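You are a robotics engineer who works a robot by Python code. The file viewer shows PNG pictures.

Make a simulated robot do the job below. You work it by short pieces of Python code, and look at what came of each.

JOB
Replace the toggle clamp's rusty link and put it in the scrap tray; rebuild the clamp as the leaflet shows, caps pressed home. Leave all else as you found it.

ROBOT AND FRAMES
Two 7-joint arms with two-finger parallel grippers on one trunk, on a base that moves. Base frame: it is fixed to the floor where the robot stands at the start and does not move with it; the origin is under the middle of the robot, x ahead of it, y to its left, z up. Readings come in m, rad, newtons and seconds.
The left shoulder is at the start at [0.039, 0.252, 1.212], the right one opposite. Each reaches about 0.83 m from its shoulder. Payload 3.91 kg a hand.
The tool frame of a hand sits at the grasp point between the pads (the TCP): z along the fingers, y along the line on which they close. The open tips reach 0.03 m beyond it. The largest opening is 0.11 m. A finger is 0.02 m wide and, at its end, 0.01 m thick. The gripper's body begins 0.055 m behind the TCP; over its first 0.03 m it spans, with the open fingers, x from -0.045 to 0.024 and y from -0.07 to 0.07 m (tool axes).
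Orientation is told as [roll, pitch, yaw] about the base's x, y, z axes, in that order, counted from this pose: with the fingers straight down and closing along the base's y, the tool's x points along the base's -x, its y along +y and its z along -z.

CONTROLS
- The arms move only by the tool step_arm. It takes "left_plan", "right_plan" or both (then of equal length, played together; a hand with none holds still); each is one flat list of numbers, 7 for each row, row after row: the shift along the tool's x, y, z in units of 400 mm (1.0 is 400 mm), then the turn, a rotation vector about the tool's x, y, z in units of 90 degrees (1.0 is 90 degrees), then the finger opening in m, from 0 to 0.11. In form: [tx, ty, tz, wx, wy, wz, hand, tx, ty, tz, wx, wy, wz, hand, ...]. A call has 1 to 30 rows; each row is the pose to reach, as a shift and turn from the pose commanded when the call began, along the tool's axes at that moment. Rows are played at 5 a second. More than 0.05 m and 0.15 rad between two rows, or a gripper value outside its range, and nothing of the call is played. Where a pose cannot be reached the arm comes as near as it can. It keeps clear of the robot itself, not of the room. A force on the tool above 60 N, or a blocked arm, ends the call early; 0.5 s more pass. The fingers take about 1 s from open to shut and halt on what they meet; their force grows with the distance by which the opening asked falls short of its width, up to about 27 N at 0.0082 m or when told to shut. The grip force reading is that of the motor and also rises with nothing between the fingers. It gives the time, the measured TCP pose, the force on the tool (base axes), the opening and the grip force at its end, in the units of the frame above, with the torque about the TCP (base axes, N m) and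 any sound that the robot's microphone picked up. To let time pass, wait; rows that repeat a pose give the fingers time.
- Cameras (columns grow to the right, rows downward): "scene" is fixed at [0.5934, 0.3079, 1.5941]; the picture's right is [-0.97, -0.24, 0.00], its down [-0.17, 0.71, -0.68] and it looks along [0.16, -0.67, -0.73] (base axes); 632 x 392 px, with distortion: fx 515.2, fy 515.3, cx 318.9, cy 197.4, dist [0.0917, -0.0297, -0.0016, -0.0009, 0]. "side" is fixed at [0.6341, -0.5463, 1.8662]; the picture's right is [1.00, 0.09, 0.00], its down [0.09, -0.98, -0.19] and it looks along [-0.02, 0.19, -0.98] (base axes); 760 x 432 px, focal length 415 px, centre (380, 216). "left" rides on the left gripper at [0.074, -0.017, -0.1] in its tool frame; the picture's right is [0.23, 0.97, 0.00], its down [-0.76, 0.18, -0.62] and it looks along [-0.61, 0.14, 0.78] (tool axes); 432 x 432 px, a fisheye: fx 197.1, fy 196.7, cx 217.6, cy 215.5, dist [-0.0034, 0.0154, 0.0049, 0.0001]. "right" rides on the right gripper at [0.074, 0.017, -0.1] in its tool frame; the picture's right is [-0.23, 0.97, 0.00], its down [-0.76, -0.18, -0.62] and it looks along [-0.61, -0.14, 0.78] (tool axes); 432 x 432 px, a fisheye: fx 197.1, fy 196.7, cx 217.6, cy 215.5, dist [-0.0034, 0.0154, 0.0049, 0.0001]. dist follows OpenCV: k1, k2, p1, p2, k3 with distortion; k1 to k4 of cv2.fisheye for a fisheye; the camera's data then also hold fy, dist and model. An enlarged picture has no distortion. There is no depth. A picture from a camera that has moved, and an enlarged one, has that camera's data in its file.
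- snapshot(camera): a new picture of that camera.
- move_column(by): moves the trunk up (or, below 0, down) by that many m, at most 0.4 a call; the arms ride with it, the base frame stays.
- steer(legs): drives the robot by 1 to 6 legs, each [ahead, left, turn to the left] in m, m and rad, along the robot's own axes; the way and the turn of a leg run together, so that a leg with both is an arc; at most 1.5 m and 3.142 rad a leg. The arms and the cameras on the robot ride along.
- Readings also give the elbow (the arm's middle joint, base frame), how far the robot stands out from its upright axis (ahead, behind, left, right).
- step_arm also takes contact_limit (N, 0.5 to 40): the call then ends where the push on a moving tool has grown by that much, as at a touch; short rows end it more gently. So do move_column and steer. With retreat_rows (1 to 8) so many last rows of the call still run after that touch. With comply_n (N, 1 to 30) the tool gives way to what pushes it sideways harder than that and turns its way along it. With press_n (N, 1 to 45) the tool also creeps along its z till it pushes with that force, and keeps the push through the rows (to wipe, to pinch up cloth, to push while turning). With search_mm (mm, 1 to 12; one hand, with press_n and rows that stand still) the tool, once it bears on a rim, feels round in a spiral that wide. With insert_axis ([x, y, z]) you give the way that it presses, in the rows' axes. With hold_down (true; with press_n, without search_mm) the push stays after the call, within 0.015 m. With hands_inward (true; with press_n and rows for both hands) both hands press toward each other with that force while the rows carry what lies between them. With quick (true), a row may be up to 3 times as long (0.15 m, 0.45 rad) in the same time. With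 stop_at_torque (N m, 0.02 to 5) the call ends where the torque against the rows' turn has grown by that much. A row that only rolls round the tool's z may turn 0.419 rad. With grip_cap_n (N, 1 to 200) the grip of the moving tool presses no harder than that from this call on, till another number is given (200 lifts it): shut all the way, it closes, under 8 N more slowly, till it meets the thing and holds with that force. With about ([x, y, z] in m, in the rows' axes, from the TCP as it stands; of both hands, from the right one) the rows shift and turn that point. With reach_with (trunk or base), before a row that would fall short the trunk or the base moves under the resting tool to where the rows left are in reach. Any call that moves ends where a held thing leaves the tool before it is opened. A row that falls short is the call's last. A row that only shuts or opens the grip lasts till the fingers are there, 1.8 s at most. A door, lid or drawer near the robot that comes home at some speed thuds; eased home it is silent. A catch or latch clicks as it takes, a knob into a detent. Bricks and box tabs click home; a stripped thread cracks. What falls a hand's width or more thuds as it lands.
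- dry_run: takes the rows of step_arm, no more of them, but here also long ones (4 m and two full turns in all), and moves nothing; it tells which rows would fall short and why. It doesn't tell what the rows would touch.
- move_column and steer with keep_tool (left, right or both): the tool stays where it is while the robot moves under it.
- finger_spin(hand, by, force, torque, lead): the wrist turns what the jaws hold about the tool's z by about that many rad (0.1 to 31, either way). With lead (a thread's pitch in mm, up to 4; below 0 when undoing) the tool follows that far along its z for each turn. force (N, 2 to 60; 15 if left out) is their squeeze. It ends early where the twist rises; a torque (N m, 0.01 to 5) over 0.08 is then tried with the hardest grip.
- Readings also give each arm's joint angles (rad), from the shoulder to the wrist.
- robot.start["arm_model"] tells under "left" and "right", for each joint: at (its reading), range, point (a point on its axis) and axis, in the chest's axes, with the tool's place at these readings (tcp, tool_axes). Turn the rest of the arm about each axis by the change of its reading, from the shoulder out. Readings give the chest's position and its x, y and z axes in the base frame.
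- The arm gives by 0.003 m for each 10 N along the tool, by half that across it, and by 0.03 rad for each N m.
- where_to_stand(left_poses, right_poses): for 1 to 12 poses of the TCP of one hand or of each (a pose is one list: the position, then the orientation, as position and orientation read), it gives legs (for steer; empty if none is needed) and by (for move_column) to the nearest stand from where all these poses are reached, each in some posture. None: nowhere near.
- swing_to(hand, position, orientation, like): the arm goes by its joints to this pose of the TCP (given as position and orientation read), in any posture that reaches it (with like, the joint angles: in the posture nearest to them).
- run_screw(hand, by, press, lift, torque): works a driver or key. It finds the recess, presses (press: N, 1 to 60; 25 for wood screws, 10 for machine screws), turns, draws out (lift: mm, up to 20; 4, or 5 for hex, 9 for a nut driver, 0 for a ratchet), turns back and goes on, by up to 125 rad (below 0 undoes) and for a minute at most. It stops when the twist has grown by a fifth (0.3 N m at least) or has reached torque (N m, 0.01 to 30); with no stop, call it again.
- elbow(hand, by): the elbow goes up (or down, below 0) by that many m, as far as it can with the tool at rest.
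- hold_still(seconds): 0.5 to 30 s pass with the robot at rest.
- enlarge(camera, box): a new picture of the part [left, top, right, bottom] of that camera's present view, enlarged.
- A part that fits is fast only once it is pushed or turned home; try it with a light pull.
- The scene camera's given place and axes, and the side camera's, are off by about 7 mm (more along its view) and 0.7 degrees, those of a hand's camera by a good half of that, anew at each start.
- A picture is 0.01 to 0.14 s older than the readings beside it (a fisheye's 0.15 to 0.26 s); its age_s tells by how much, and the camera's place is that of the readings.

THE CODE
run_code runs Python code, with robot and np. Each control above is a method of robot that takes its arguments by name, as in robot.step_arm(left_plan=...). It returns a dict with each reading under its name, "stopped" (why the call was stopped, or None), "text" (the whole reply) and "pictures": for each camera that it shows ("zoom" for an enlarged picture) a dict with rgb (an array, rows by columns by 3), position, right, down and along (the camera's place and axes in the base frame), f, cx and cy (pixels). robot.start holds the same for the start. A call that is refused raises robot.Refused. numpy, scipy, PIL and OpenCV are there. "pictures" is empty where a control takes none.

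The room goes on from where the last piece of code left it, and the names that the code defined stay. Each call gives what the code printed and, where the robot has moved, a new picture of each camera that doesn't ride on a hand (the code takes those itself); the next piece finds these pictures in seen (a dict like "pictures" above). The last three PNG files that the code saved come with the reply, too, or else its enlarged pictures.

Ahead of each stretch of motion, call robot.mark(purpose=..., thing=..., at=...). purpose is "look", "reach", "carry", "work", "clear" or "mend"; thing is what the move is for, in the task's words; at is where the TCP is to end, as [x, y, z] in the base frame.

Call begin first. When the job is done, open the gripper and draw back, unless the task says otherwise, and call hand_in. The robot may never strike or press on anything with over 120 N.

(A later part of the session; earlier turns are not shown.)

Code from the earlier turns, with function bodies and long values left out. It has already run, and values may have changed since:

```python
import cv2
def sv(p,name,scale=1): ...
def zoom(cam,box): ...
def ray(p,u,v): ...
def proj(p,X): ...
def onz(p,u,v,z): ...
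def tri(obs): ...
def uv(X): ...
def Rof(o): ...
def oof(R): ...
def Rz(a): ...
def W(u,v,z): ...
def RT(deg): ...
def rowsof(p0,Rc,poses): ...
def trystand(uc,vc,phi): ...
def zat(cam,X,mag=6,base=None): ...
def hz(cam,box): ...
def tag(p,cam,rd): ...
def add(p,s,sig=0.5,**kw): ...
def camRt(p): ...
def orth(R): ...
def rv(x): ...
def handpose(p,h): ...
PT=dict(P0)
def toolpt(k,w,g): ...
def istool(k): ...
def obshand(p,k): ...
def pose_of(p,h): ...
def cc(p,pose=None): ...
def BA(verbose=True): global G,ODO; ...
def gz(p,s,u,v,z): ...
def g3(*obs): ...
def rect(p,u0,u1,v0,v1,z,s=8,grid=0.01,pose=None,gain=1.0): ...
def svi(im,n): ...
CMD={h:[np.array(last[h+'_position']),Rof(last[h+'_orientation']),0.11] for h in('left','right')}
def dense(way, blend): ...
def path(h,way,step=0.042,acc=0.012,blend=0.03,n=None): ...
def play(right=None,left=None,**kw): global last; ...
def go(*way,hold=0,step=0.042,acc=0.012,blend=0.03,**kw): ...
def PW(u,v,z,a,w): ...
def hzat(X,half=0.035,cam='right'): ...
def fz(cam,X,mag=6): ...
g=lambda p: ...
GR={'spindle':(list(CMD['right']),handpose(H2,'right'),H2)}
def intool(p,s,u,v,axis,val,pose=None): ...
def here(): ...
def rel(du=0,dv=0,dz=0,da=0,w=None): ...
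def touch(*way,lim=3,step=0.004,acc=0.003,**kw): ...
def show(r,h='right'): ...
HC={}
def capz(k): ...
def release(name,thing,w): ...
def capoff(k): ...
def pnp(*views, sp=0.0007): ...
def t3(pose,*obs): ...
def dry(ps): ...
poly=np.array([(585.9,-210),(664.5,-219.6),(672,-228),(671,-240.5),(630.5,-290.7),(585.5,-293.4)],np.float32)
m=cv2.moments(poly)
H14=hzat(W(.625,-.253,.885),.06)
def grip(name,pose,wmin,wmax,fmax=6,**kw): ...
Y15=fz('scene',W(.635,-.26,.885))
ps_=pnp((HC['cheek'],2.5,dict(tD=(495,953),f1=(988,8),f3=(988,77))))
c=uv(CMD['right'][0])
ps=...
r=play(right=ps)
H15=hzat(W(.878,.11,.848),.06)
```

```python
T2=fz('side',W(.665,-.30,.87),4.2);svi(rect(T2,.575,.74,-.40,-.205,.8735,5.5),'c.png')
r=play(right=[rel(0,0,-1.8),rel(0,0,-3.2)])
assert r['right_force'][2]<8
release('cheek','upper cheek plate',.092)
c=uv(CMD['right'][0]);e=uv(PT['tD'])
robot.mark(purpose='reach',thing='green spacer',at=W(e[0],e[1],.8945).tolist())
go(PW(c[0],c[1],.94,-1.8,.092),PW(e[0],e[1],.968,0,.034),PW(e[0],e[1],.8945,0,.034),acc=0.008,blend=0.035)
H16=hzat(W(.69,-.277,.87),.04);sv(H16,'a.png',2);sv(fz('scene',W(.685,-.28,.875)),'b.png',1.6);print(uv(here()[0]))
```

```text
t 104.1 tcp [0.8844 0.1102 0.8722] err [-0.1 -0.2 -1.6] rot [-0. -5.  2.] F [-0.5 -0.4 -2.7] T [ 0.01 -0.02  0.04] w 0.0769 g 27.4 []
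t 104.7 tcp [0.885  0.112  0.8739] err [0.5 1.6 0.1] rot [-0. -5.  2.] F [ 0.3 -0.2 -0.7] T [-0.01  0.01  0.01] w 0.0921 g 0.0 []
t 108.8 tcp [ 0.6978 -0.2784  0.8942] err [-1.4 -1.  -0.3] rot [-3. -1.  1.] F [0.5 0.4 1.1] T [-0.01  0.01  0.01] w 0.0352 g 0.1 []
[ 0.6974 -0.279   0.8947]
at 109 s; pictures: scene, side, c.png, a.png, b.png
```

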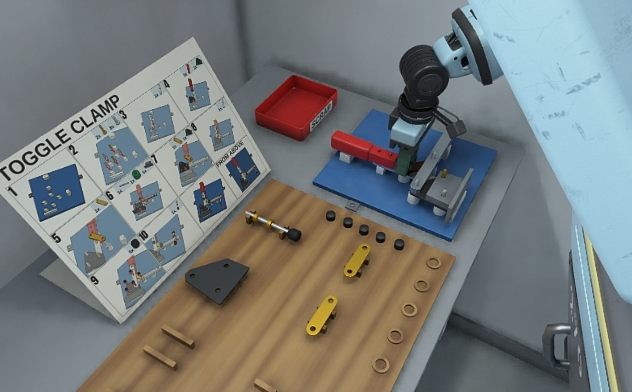

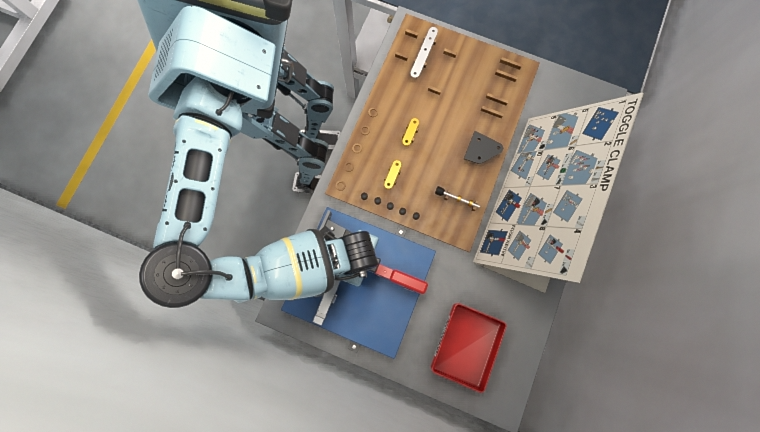

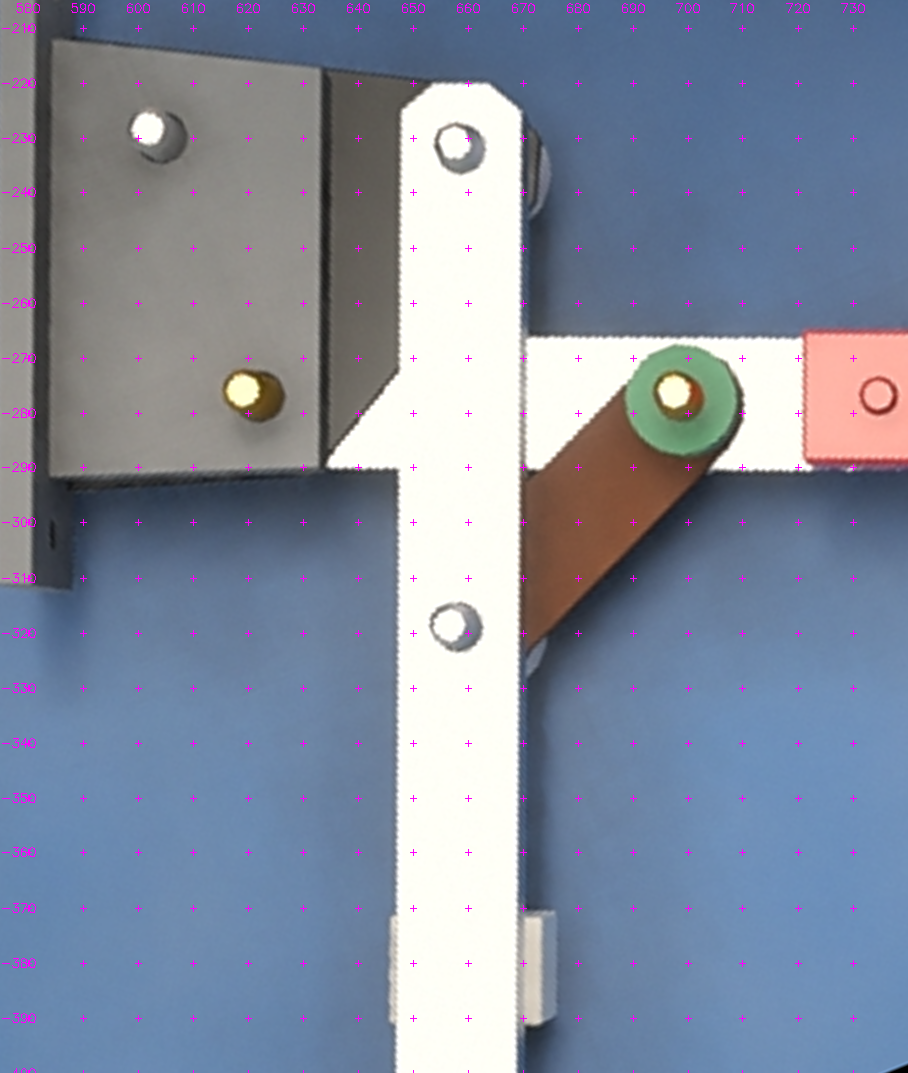

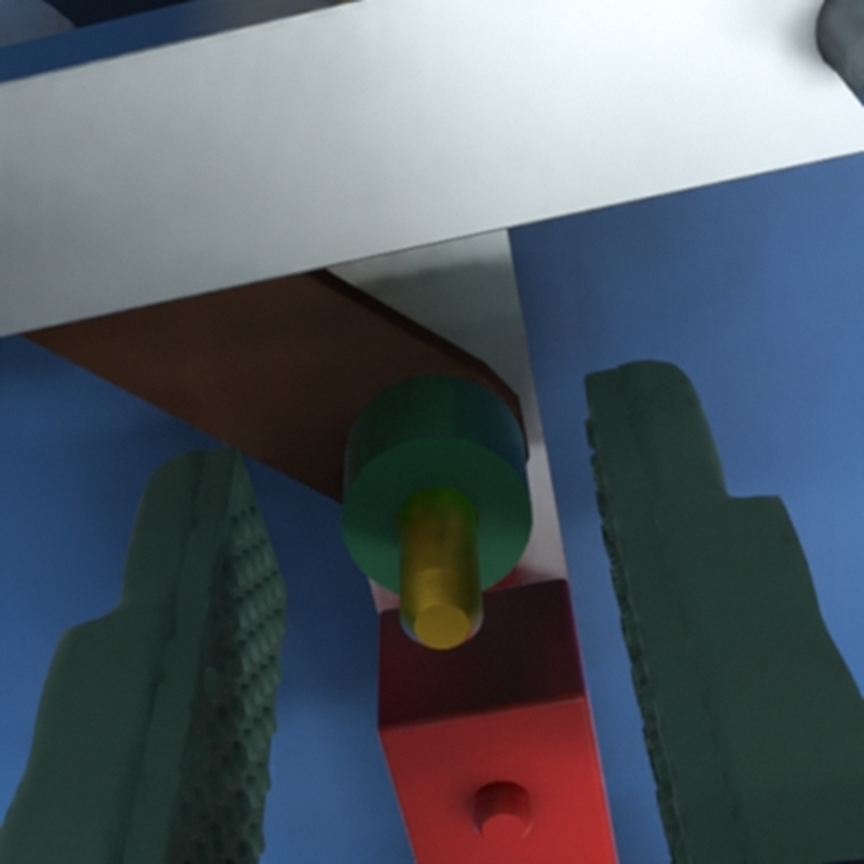

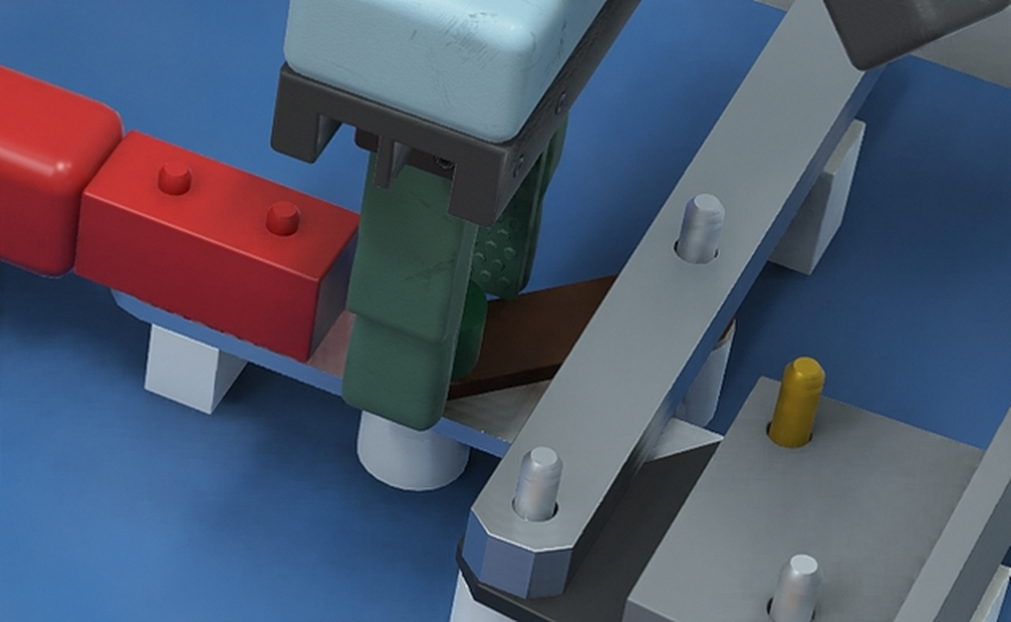

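```python
a=rel(.9,.9,0);r=play(right=[a,(a[0],a[1],0)]);GR['spacer']=(list(CMD['right']),here());print(uv(GR['spacer'][1][0]))
assert .018<r['right_width']<.021 and np.linalg.norm(r['right_force'])<6
robot.mark(purpose='work',thing='green spacer',at=W(e[0],e[1],.9325).tolist())
touch(rel(-.3,-.3,38),lim=8,step=0.005)
HC['spacer']=hzat(W(.69,-.277,.90),.05);sv(HC['spacer'],'a.png',2.5);sv(fz('scene',W(.685,-.28,.875)),'b.png',1.6)
```

```text
t 109.5 tcp [ 0.6998 -0.2777  0.8956] err [-0.3 -1.2  1.1] rot [-3. -1.  1.] F [-0.6 -0.2  0.1] T [-0.01  0.03  0.02] w 0.0189 g 27.2 []
[ 0.7003 -0.2769  0.8953]
t 111.6 tcp [ 0.7    -0.2761  0.933 ] err [0.2 0.7 0.5] rot [-3. -3.  1.] F [-0.5  0.5 -0.1] T [-0.    0.04  0.  ] w 0.0189 g 26.6 []
at 112 s; pictures: scene, side, a.png, b.png
```

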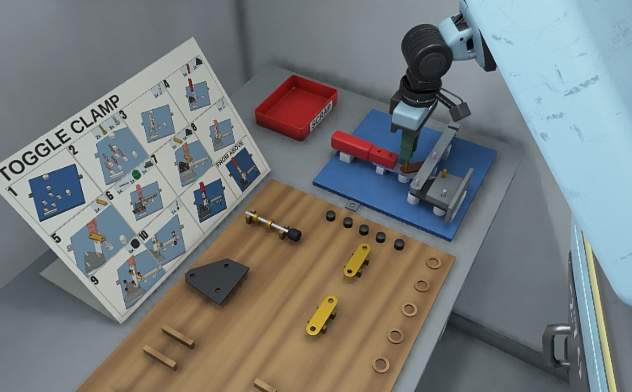

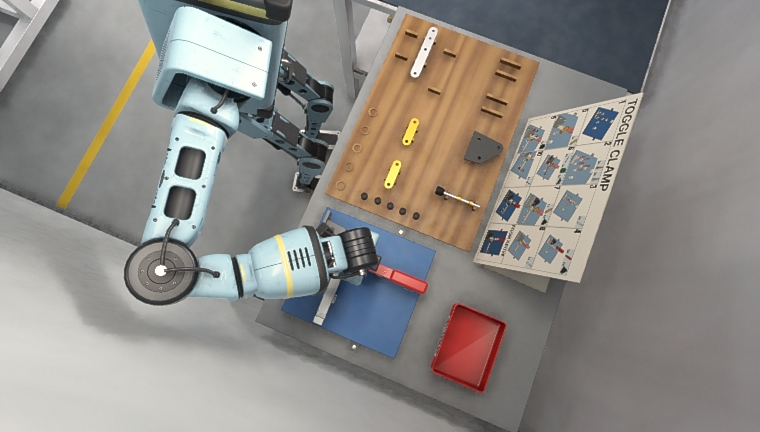

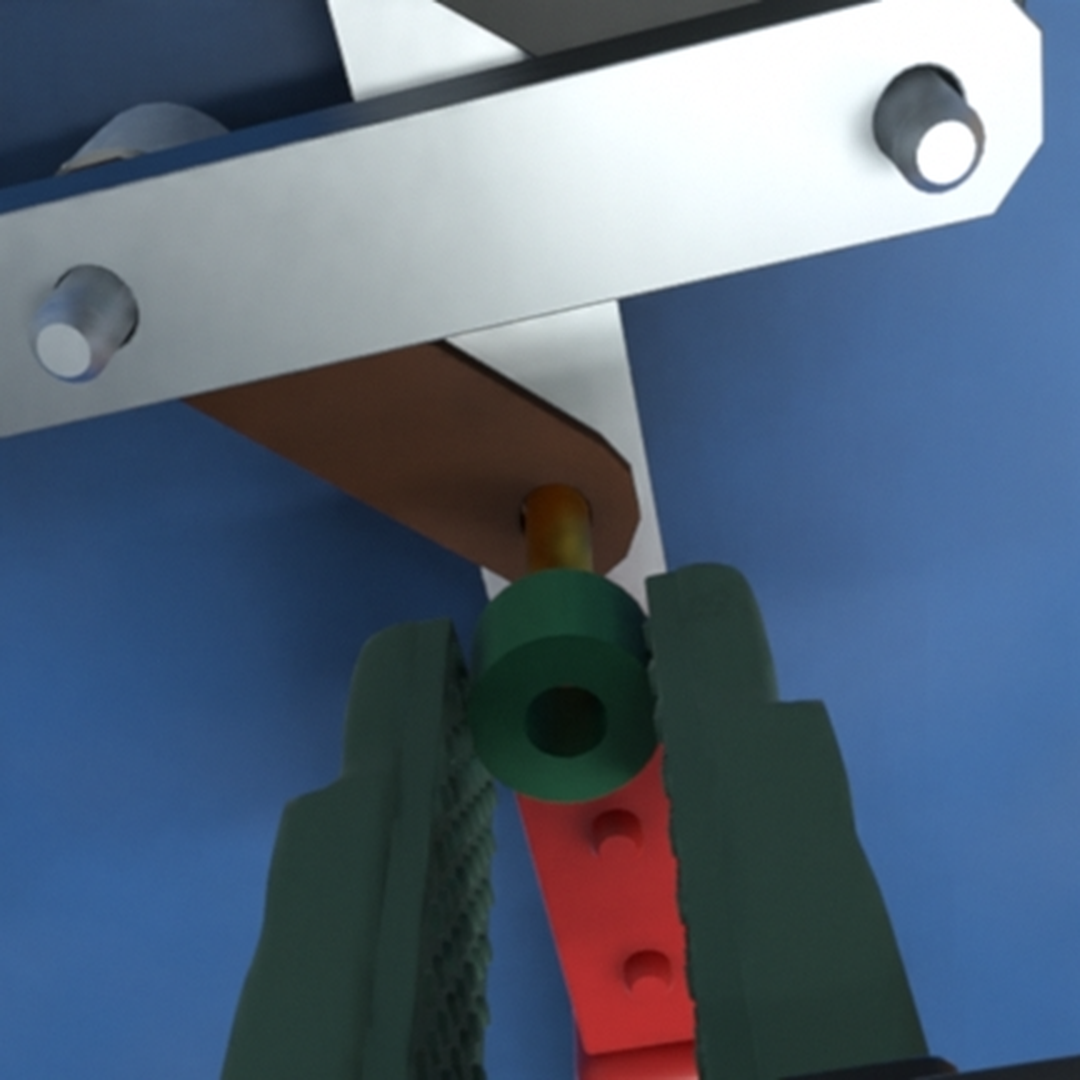

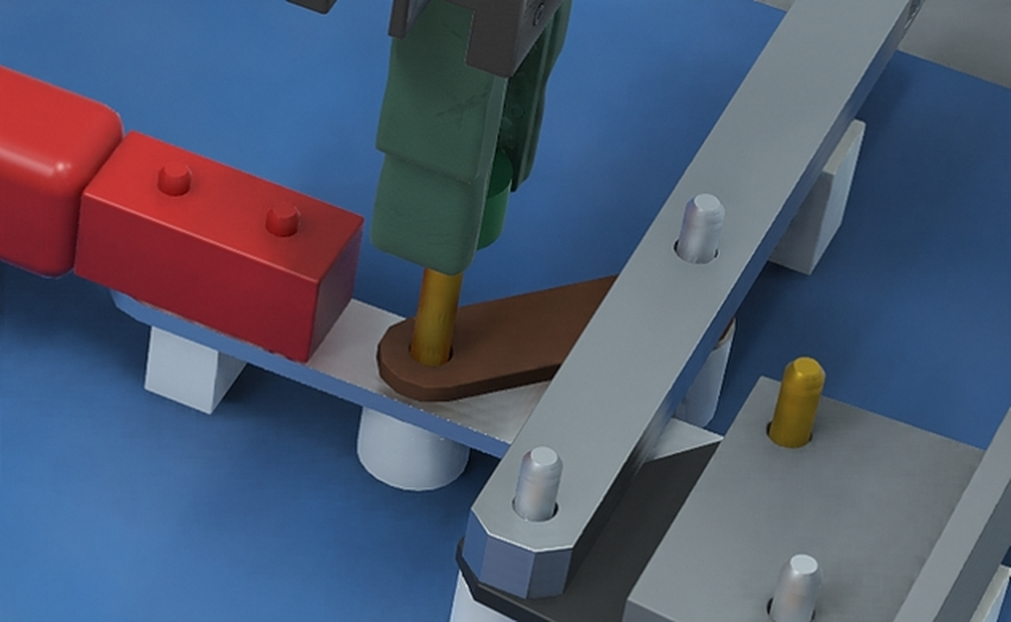

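```python
c=uv(CMD['right'][0])
robot.mark(purpose='carry',thing='green spacer',at=W(.755,-.045,.859).tolist())
ps=path('right',[PW(c[0],c[1]+.003,.955,0,0),PW(.755,-.045,.935,0,0),PW(.755,-.045,.861,0,0)],acc=0.009,blend=0.04)
r=play(right=ps+[PW(.755,-.045,.859,0,0)])
assert r['right_force'][2]<9
release('spacer','green spacer',.034)
robot.mark(purpose='reach',thing='clamp arm',at=W(.6581,-.333,.8945).tolist())
ps=path('right',[PW(.755,-.045,.94,0,.034),PW(.6581,-.333,.968,89.7,.038),PW(.6581,-.333,.915,89.7,.038)],acc=0.008,blend=0.035);print(dry(ps))
r=play(right=ps+[ps[-1]]);print(uv(np.array(r['right_elbow'])))
H17=hzat(W(.658,-.335,.875),.07);sv(H17,'a.png',2.5);sv(fz('scene',W(.66,-.31,.875),5),'b.png',1.6);print(uv(here()[0]))
```

```text
t 114.6 tcp [ 0.7561 -0.0446  0.8589] err [ 1.1  0.4 -0.1] rot [-3. -1.  1.] F [ 0.6  0.4 -0.3] T [ 0.01 -0.02  0.02] w 0.0189 g 27.0 []
t 115.2 tcp [ 0.7561 -0.0446  0.8588] err [ 1.1  0.4 -0.2] rot [-3. -1.  1.] F [-0.5  0.7  0. ] T [-0.01 -0.01  0.  ] w 0.0338 g 0.0 []
every row is in reach
t 119.5 tcp [ 0.6576 -0.3324  0.9147] err [-0.5  0.6 -0.3] rot [-0. -2.  0.] F [ 0.3 -0.1 -0.5] T [-0.03 -0.02 -0.01] w 0.0366 g 0.0 []
[ 0.4112 -0.4326  1.2611]
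[ 0.658  -0.3326  0.9143]
at 119 s; pictures: scene, side, a.png, b.png
```

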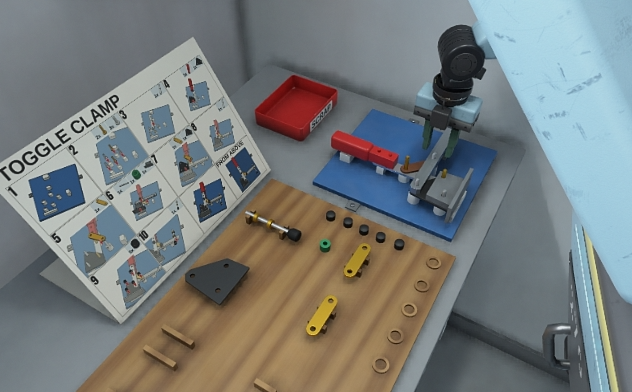

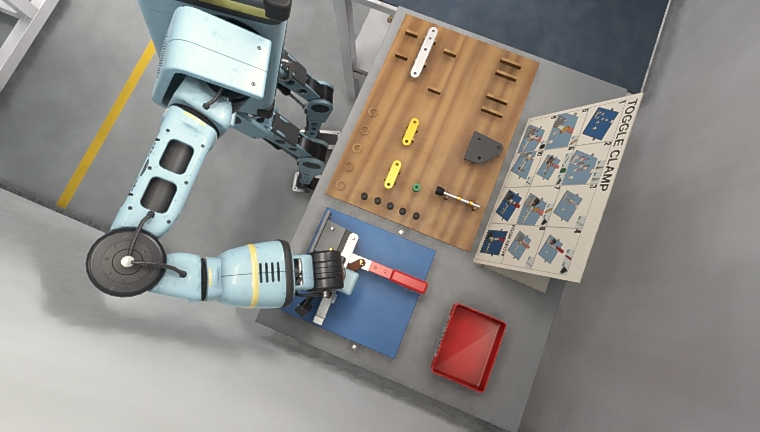

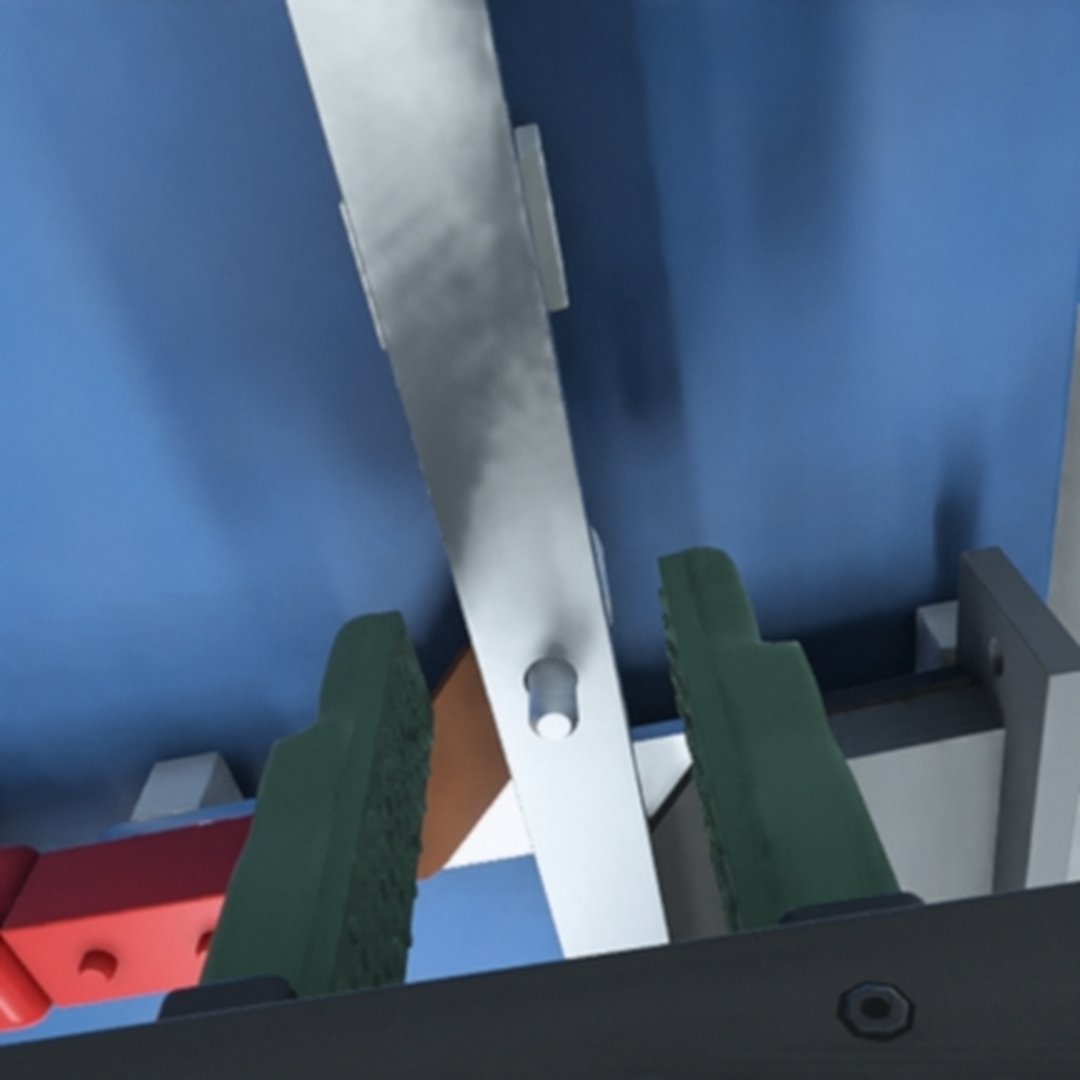

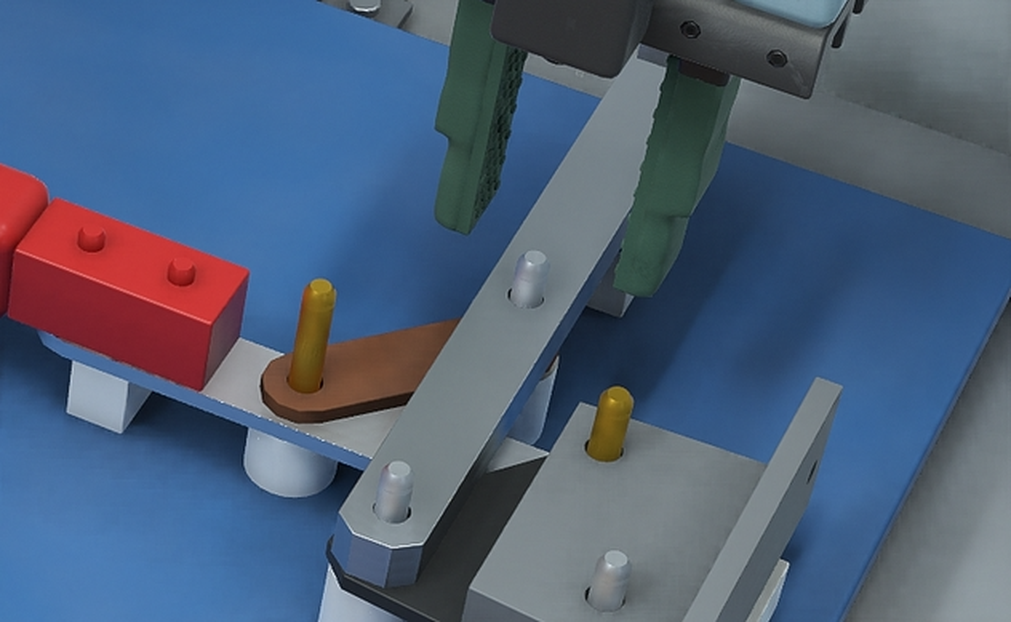

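```python
ps_=pnp((H17,2.5,dict(tE=(553,726),w1=(537,123),w2=(569,306),f4=(1049,674))))
if grip('arm',PW(.6582,-.333,.8945,89.7,.038),.02,.0235):
    robot.mark(purpose='work',thing='clamp arm',at=W(.6581,-.333,.928).tolist())
    touch(rel(0,0,33),lim=12,step=0.005)
HC['arm']=hzat(W(.658,-.335,.895),.07);sv(HC['arm'],'a.png',2.5);Y16=fz('scene',W(.66,-.30,.885),5);sv(Y16,'b.png',2)
```

```text
pnp [ 0.6573 -0.3315  0.9144] vs cmd [-0.8  1.5 -0.6] [-0.2 -2.3  0.5] res [ 0.2 -2.2  0.3 15.7 -2.  -1.8  1.7  0.9]
t 120.3 tcp [ 0.6569 -0.3325  0.8947] err [-1.3  0.5  0.2] rot [ 0.  0. -1.] F [-0.  -0.3  0. ] T [-0.01 -0.03  0.  ] w 0.0366 g 0.1 []
t 121.0 tcp [ 0.6582 -0.3328  0.8948] err [-0.9  0.8  0.3] rot [ 0.  0. -1.] F [0.3 0.1 0.2] T [ 0.   -0.01 -0.03] w 0.0217 g 27.0 []
corr [ 0.84 -0.63  0.  ] grip at [ 0.6581 -0.333   0.8949]
t 123.1 tcp [ 0.6574 -0.333   0.9274] err [-1.6  0.6 -0.1] rot [ 1.  2. -1.] F [ 0.7 -0.1 -4.1] T [0. 0. 0.] w 0.0218 g 27.3 []
at 123 s; pictures: scene, side, a.png, b.png
```

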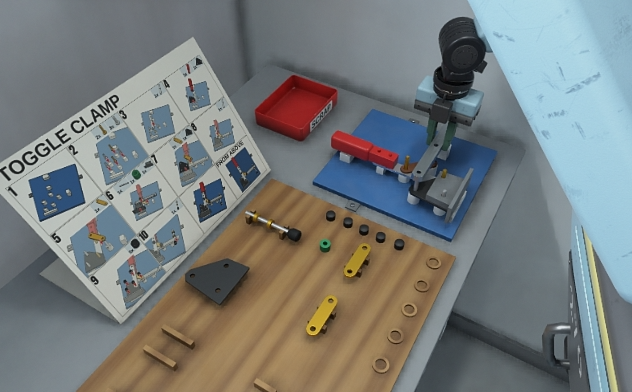

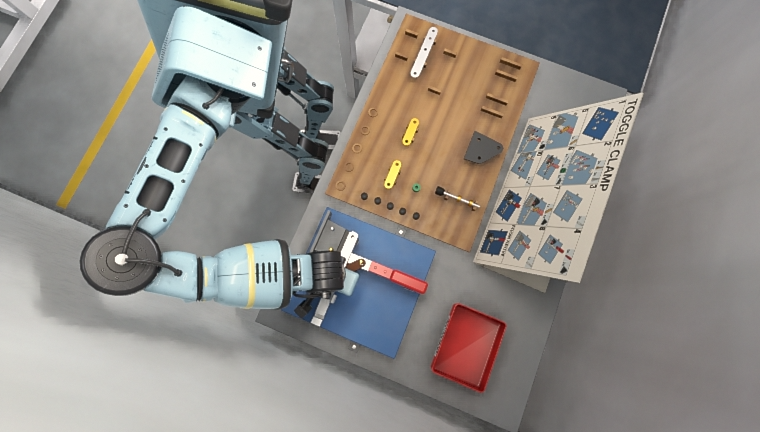

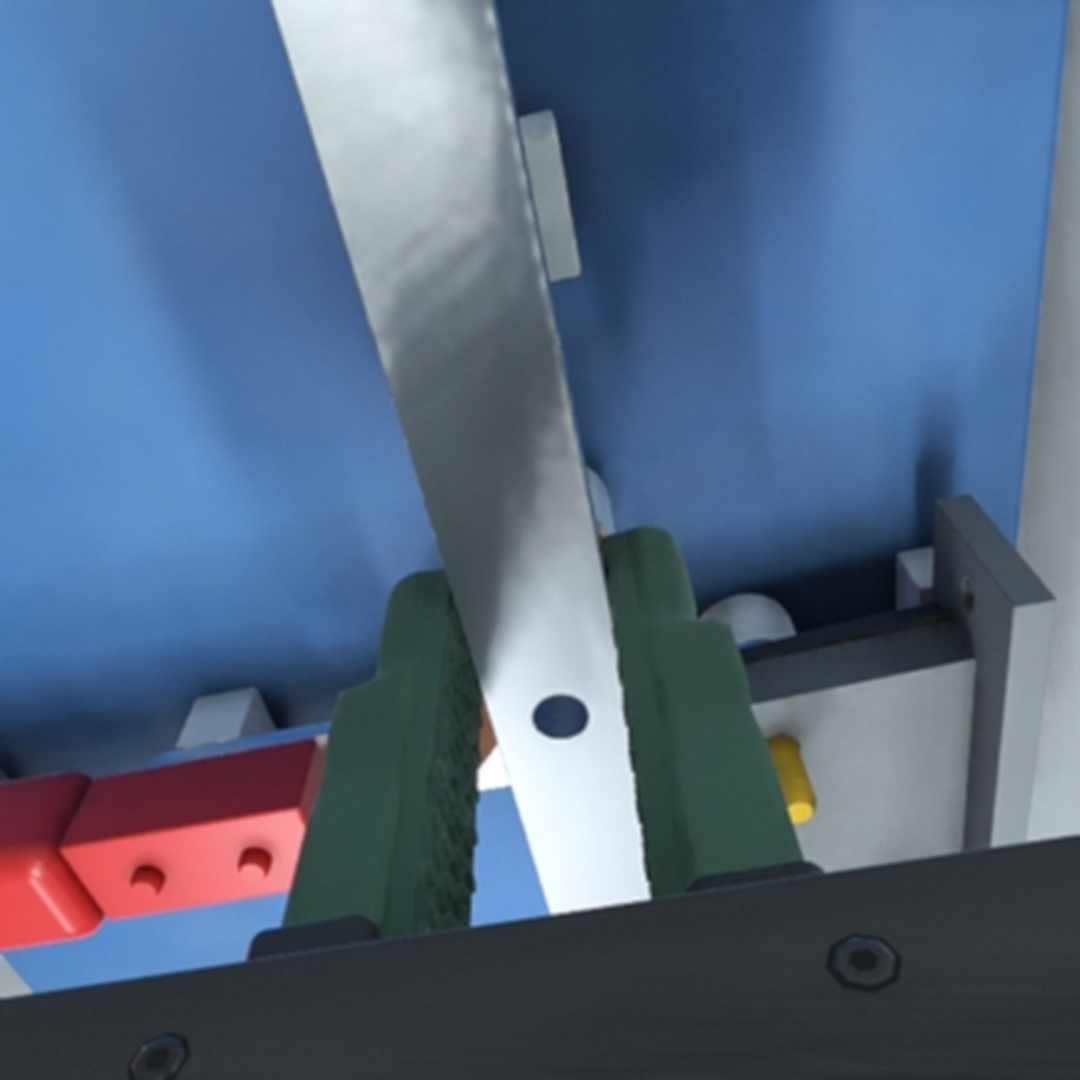

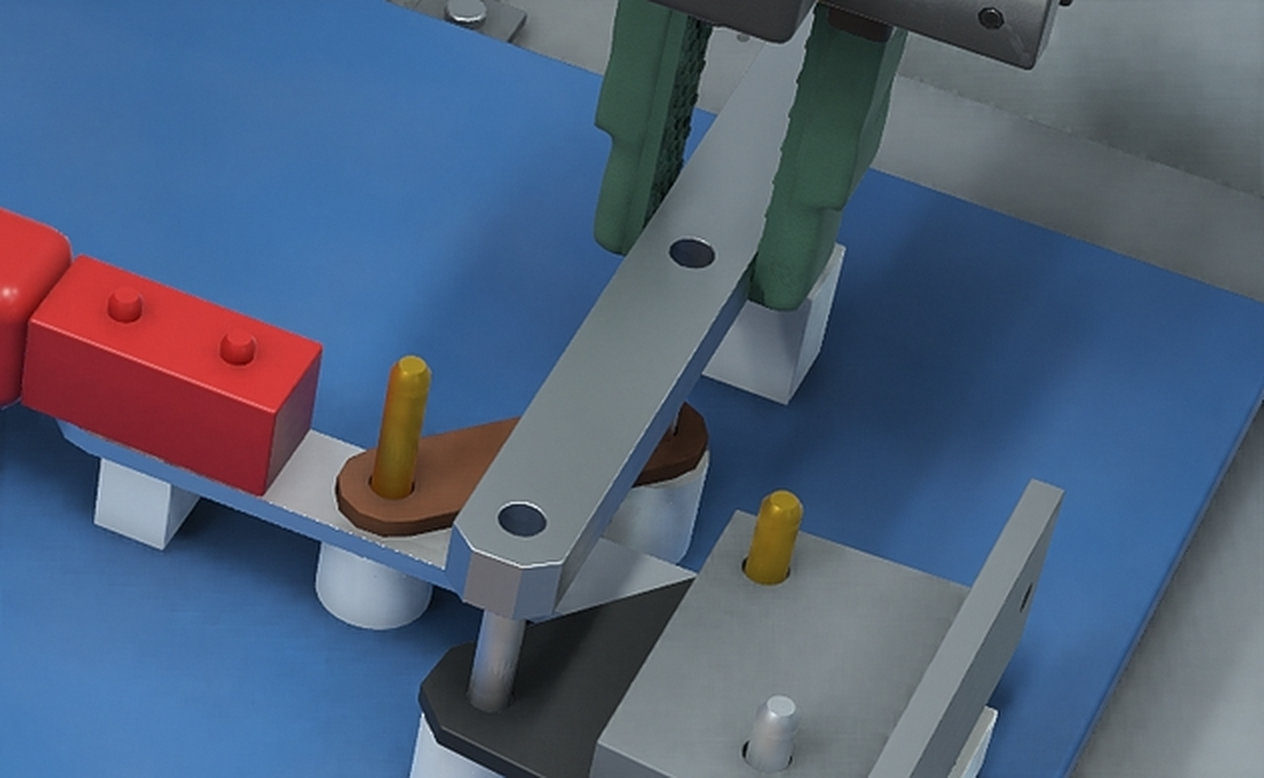

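```python
c=uv(CMD['right'][0])
robot.mark(purpose='carry',thing='clamp arm',at=W(.7015,.288,.875).tolist())
ps=path('right',[PW(c[0],c[1]+.002,.962,89.7,0),PW(.7015,.288,.945,89.7,0),PW(.7015,.288,.877,89.7,0)],acc=0.007,blend=0.04);print(dry(ps))
r=play(right=ps+[PW(.7015,.288,.8748,89.7,0)])
sv(hzat(W(.7015,.27,.85),.08),'a.png',2);print(uv(here()[0]))
T3=fz('side',W(.675,-.285,.86));svi(rect(T3,.60,.76,-.34,-.22,.8595,7),'b.png')
T4=fz('side',W(1.0,-.37,.85),3.5);svi(rect(T4,.90,1.12,-.49,-.25,.855,4,grid=.02),'c.png')
```

```text
every row is in reach
t 128.1 tcp [0.7017 0.2882 0.8745] err [ 0.2  0.2 -0.3] rot [ 1.  2. -1.] F [-0.3 -0.9 -0.1] T [-0.11  0.07  0.01] w 0.0217 g 26.6 []
[0.7011 0.2883 0.8748]
at 128 s; pictures: scene, side, a.png, b.png, c.png
```

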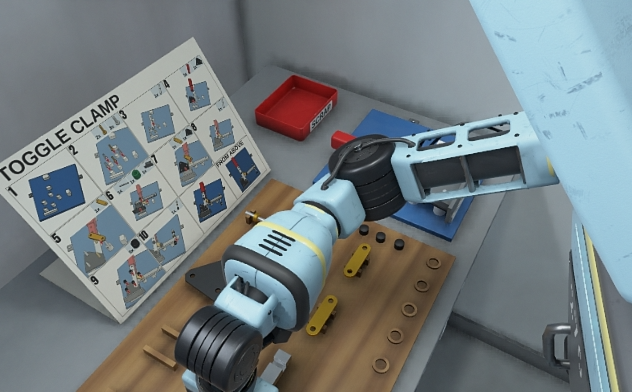

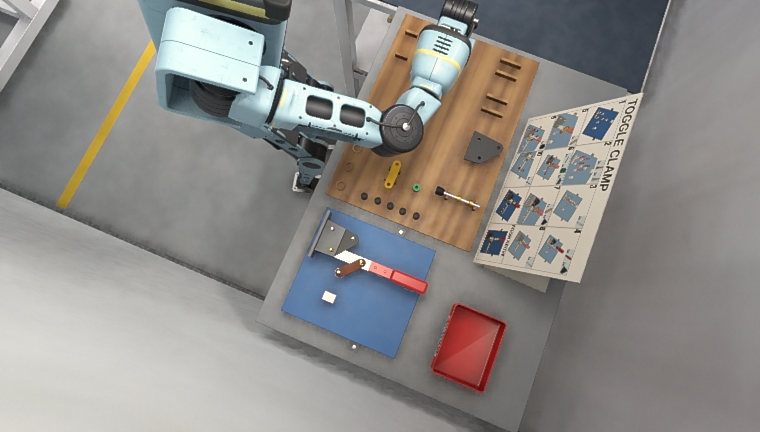

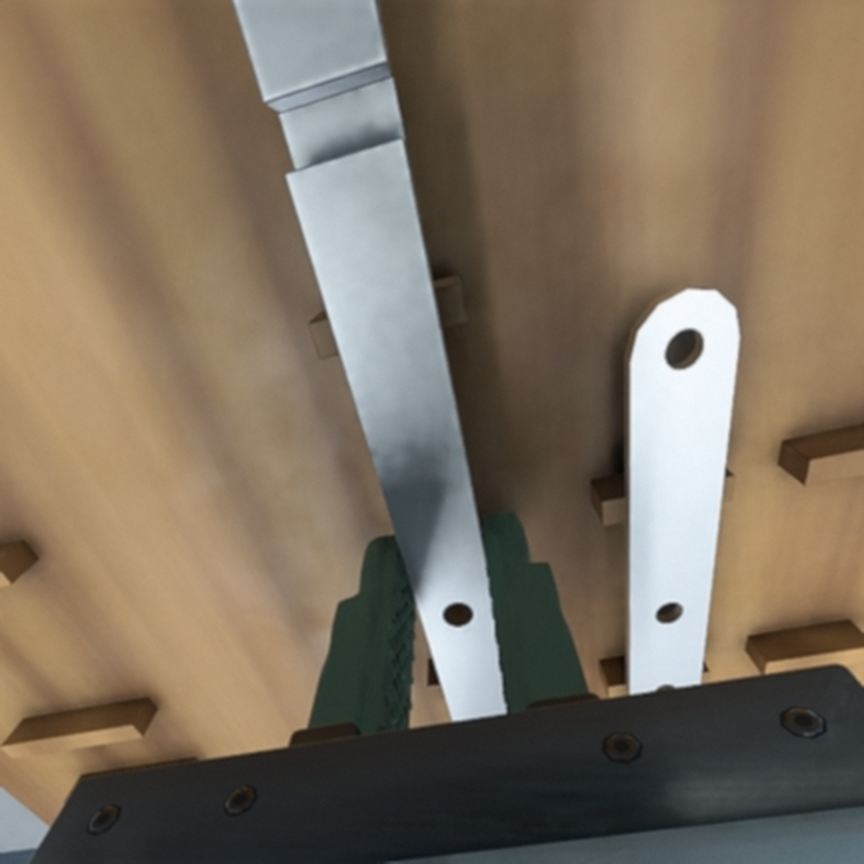

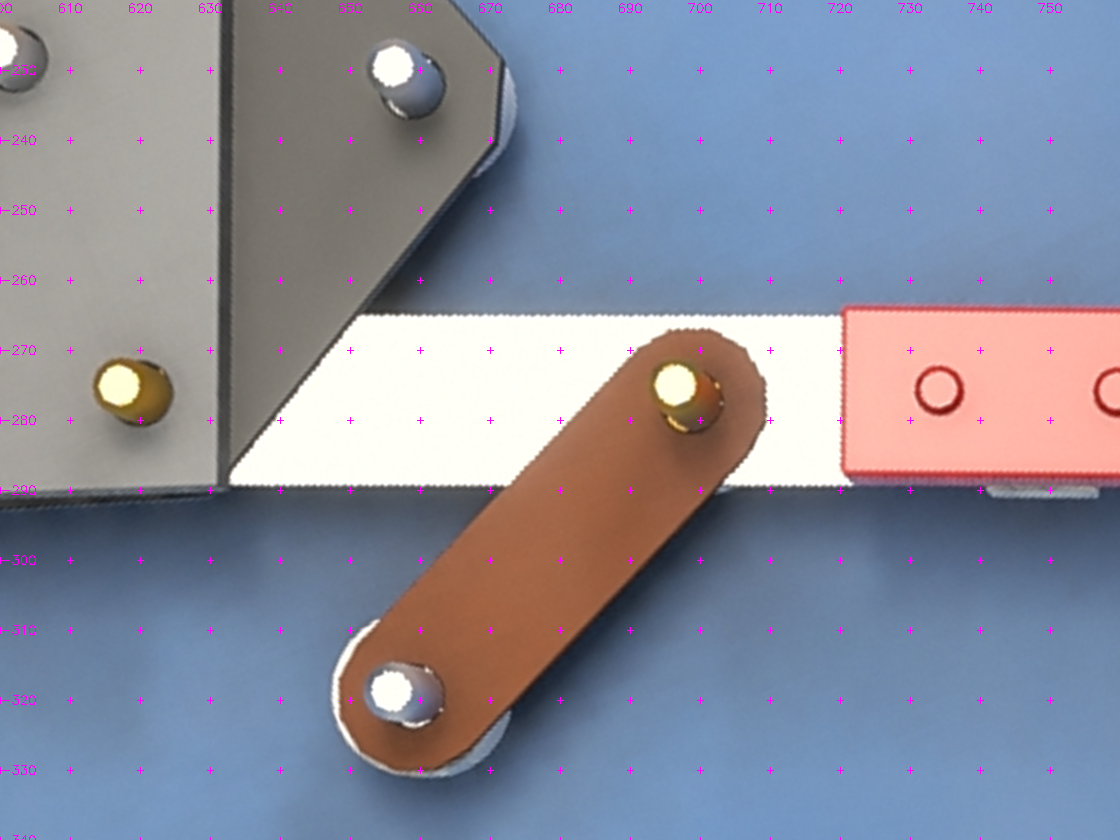

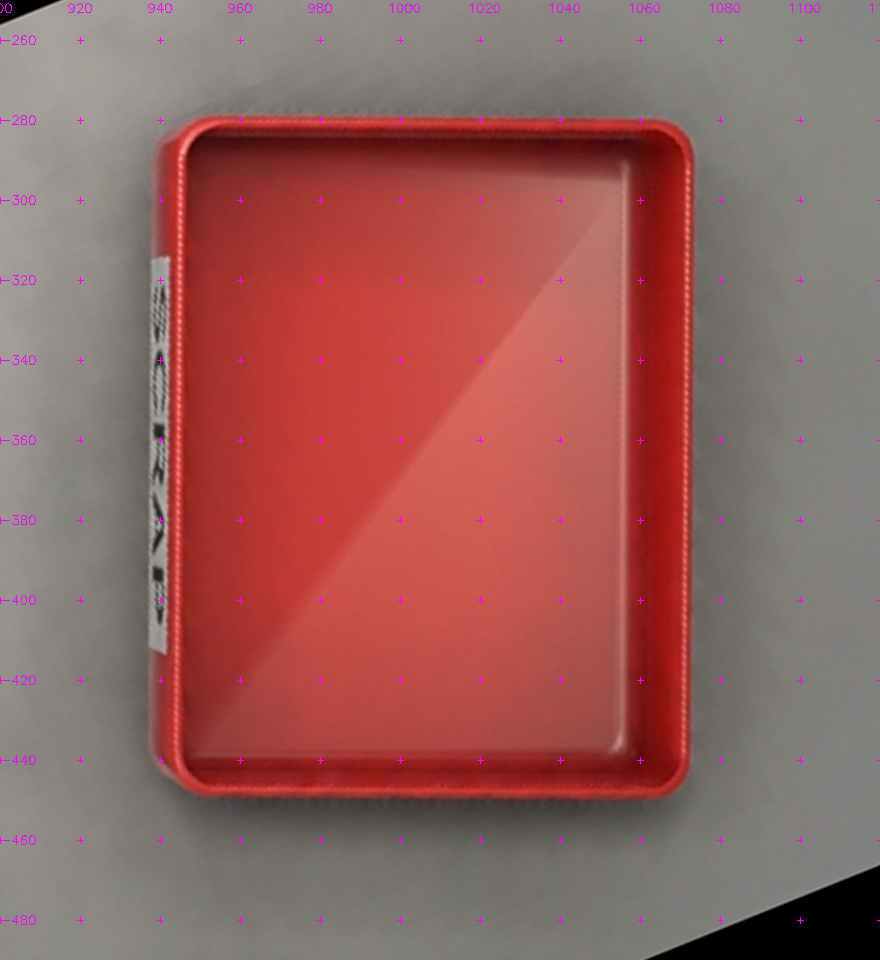

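```python
release('arm','clamp arm',.036)
c=uv(CMD['right'][0])
robot.mark(purpose='reach',thing='rusty link',at=W(.6787,-.2984,.8877).tolist())
ps=path('right',[PW(c[0],c[1],.945,89.7,.036),PW(.6787,-.2984,.968,45.6,.036),PW(.6787,-.2984,.905,45.6,.036)],acc=0.008,blend=0.035);print(dry(ps))
r=play(right=ps)
H18=hzat(W(.675,-.29,.865),.05);sv(H18,'a.png',2.5);Y17=fz('scene',W(.675,-.285,.87));sv(Y17,'b.png',2);print(uv(here()[0]))
Y18=fz('scene',W(1.0,-.365,.84),4);sv(Y18,'c.png',2)
```

```text
t 129.6 tcp [0.7018 0.2883 0.8745] err [ 0.3  0.3 -0.3] rot [ 1.  2. -1.] F [-0.8 -0.   0.3] T [ 0.01  0.01 -0.01] w 0.0356 g 0.0 []
every row is in reach
t 134.2 tcp [ 0.6786 -0.2988  0.9046] err [-0.1 -0.4 -0.4] rot [-2. -5. -0.] F [-0.5 -0.1 -0.1] T [ 0.04 -0.01  0.  ] w 0.0356 g 0.0 []
[ 0.679  -0.2989  0.9052]
at 134 s; pictures: scene, side, a.png, b.png, c.png
```

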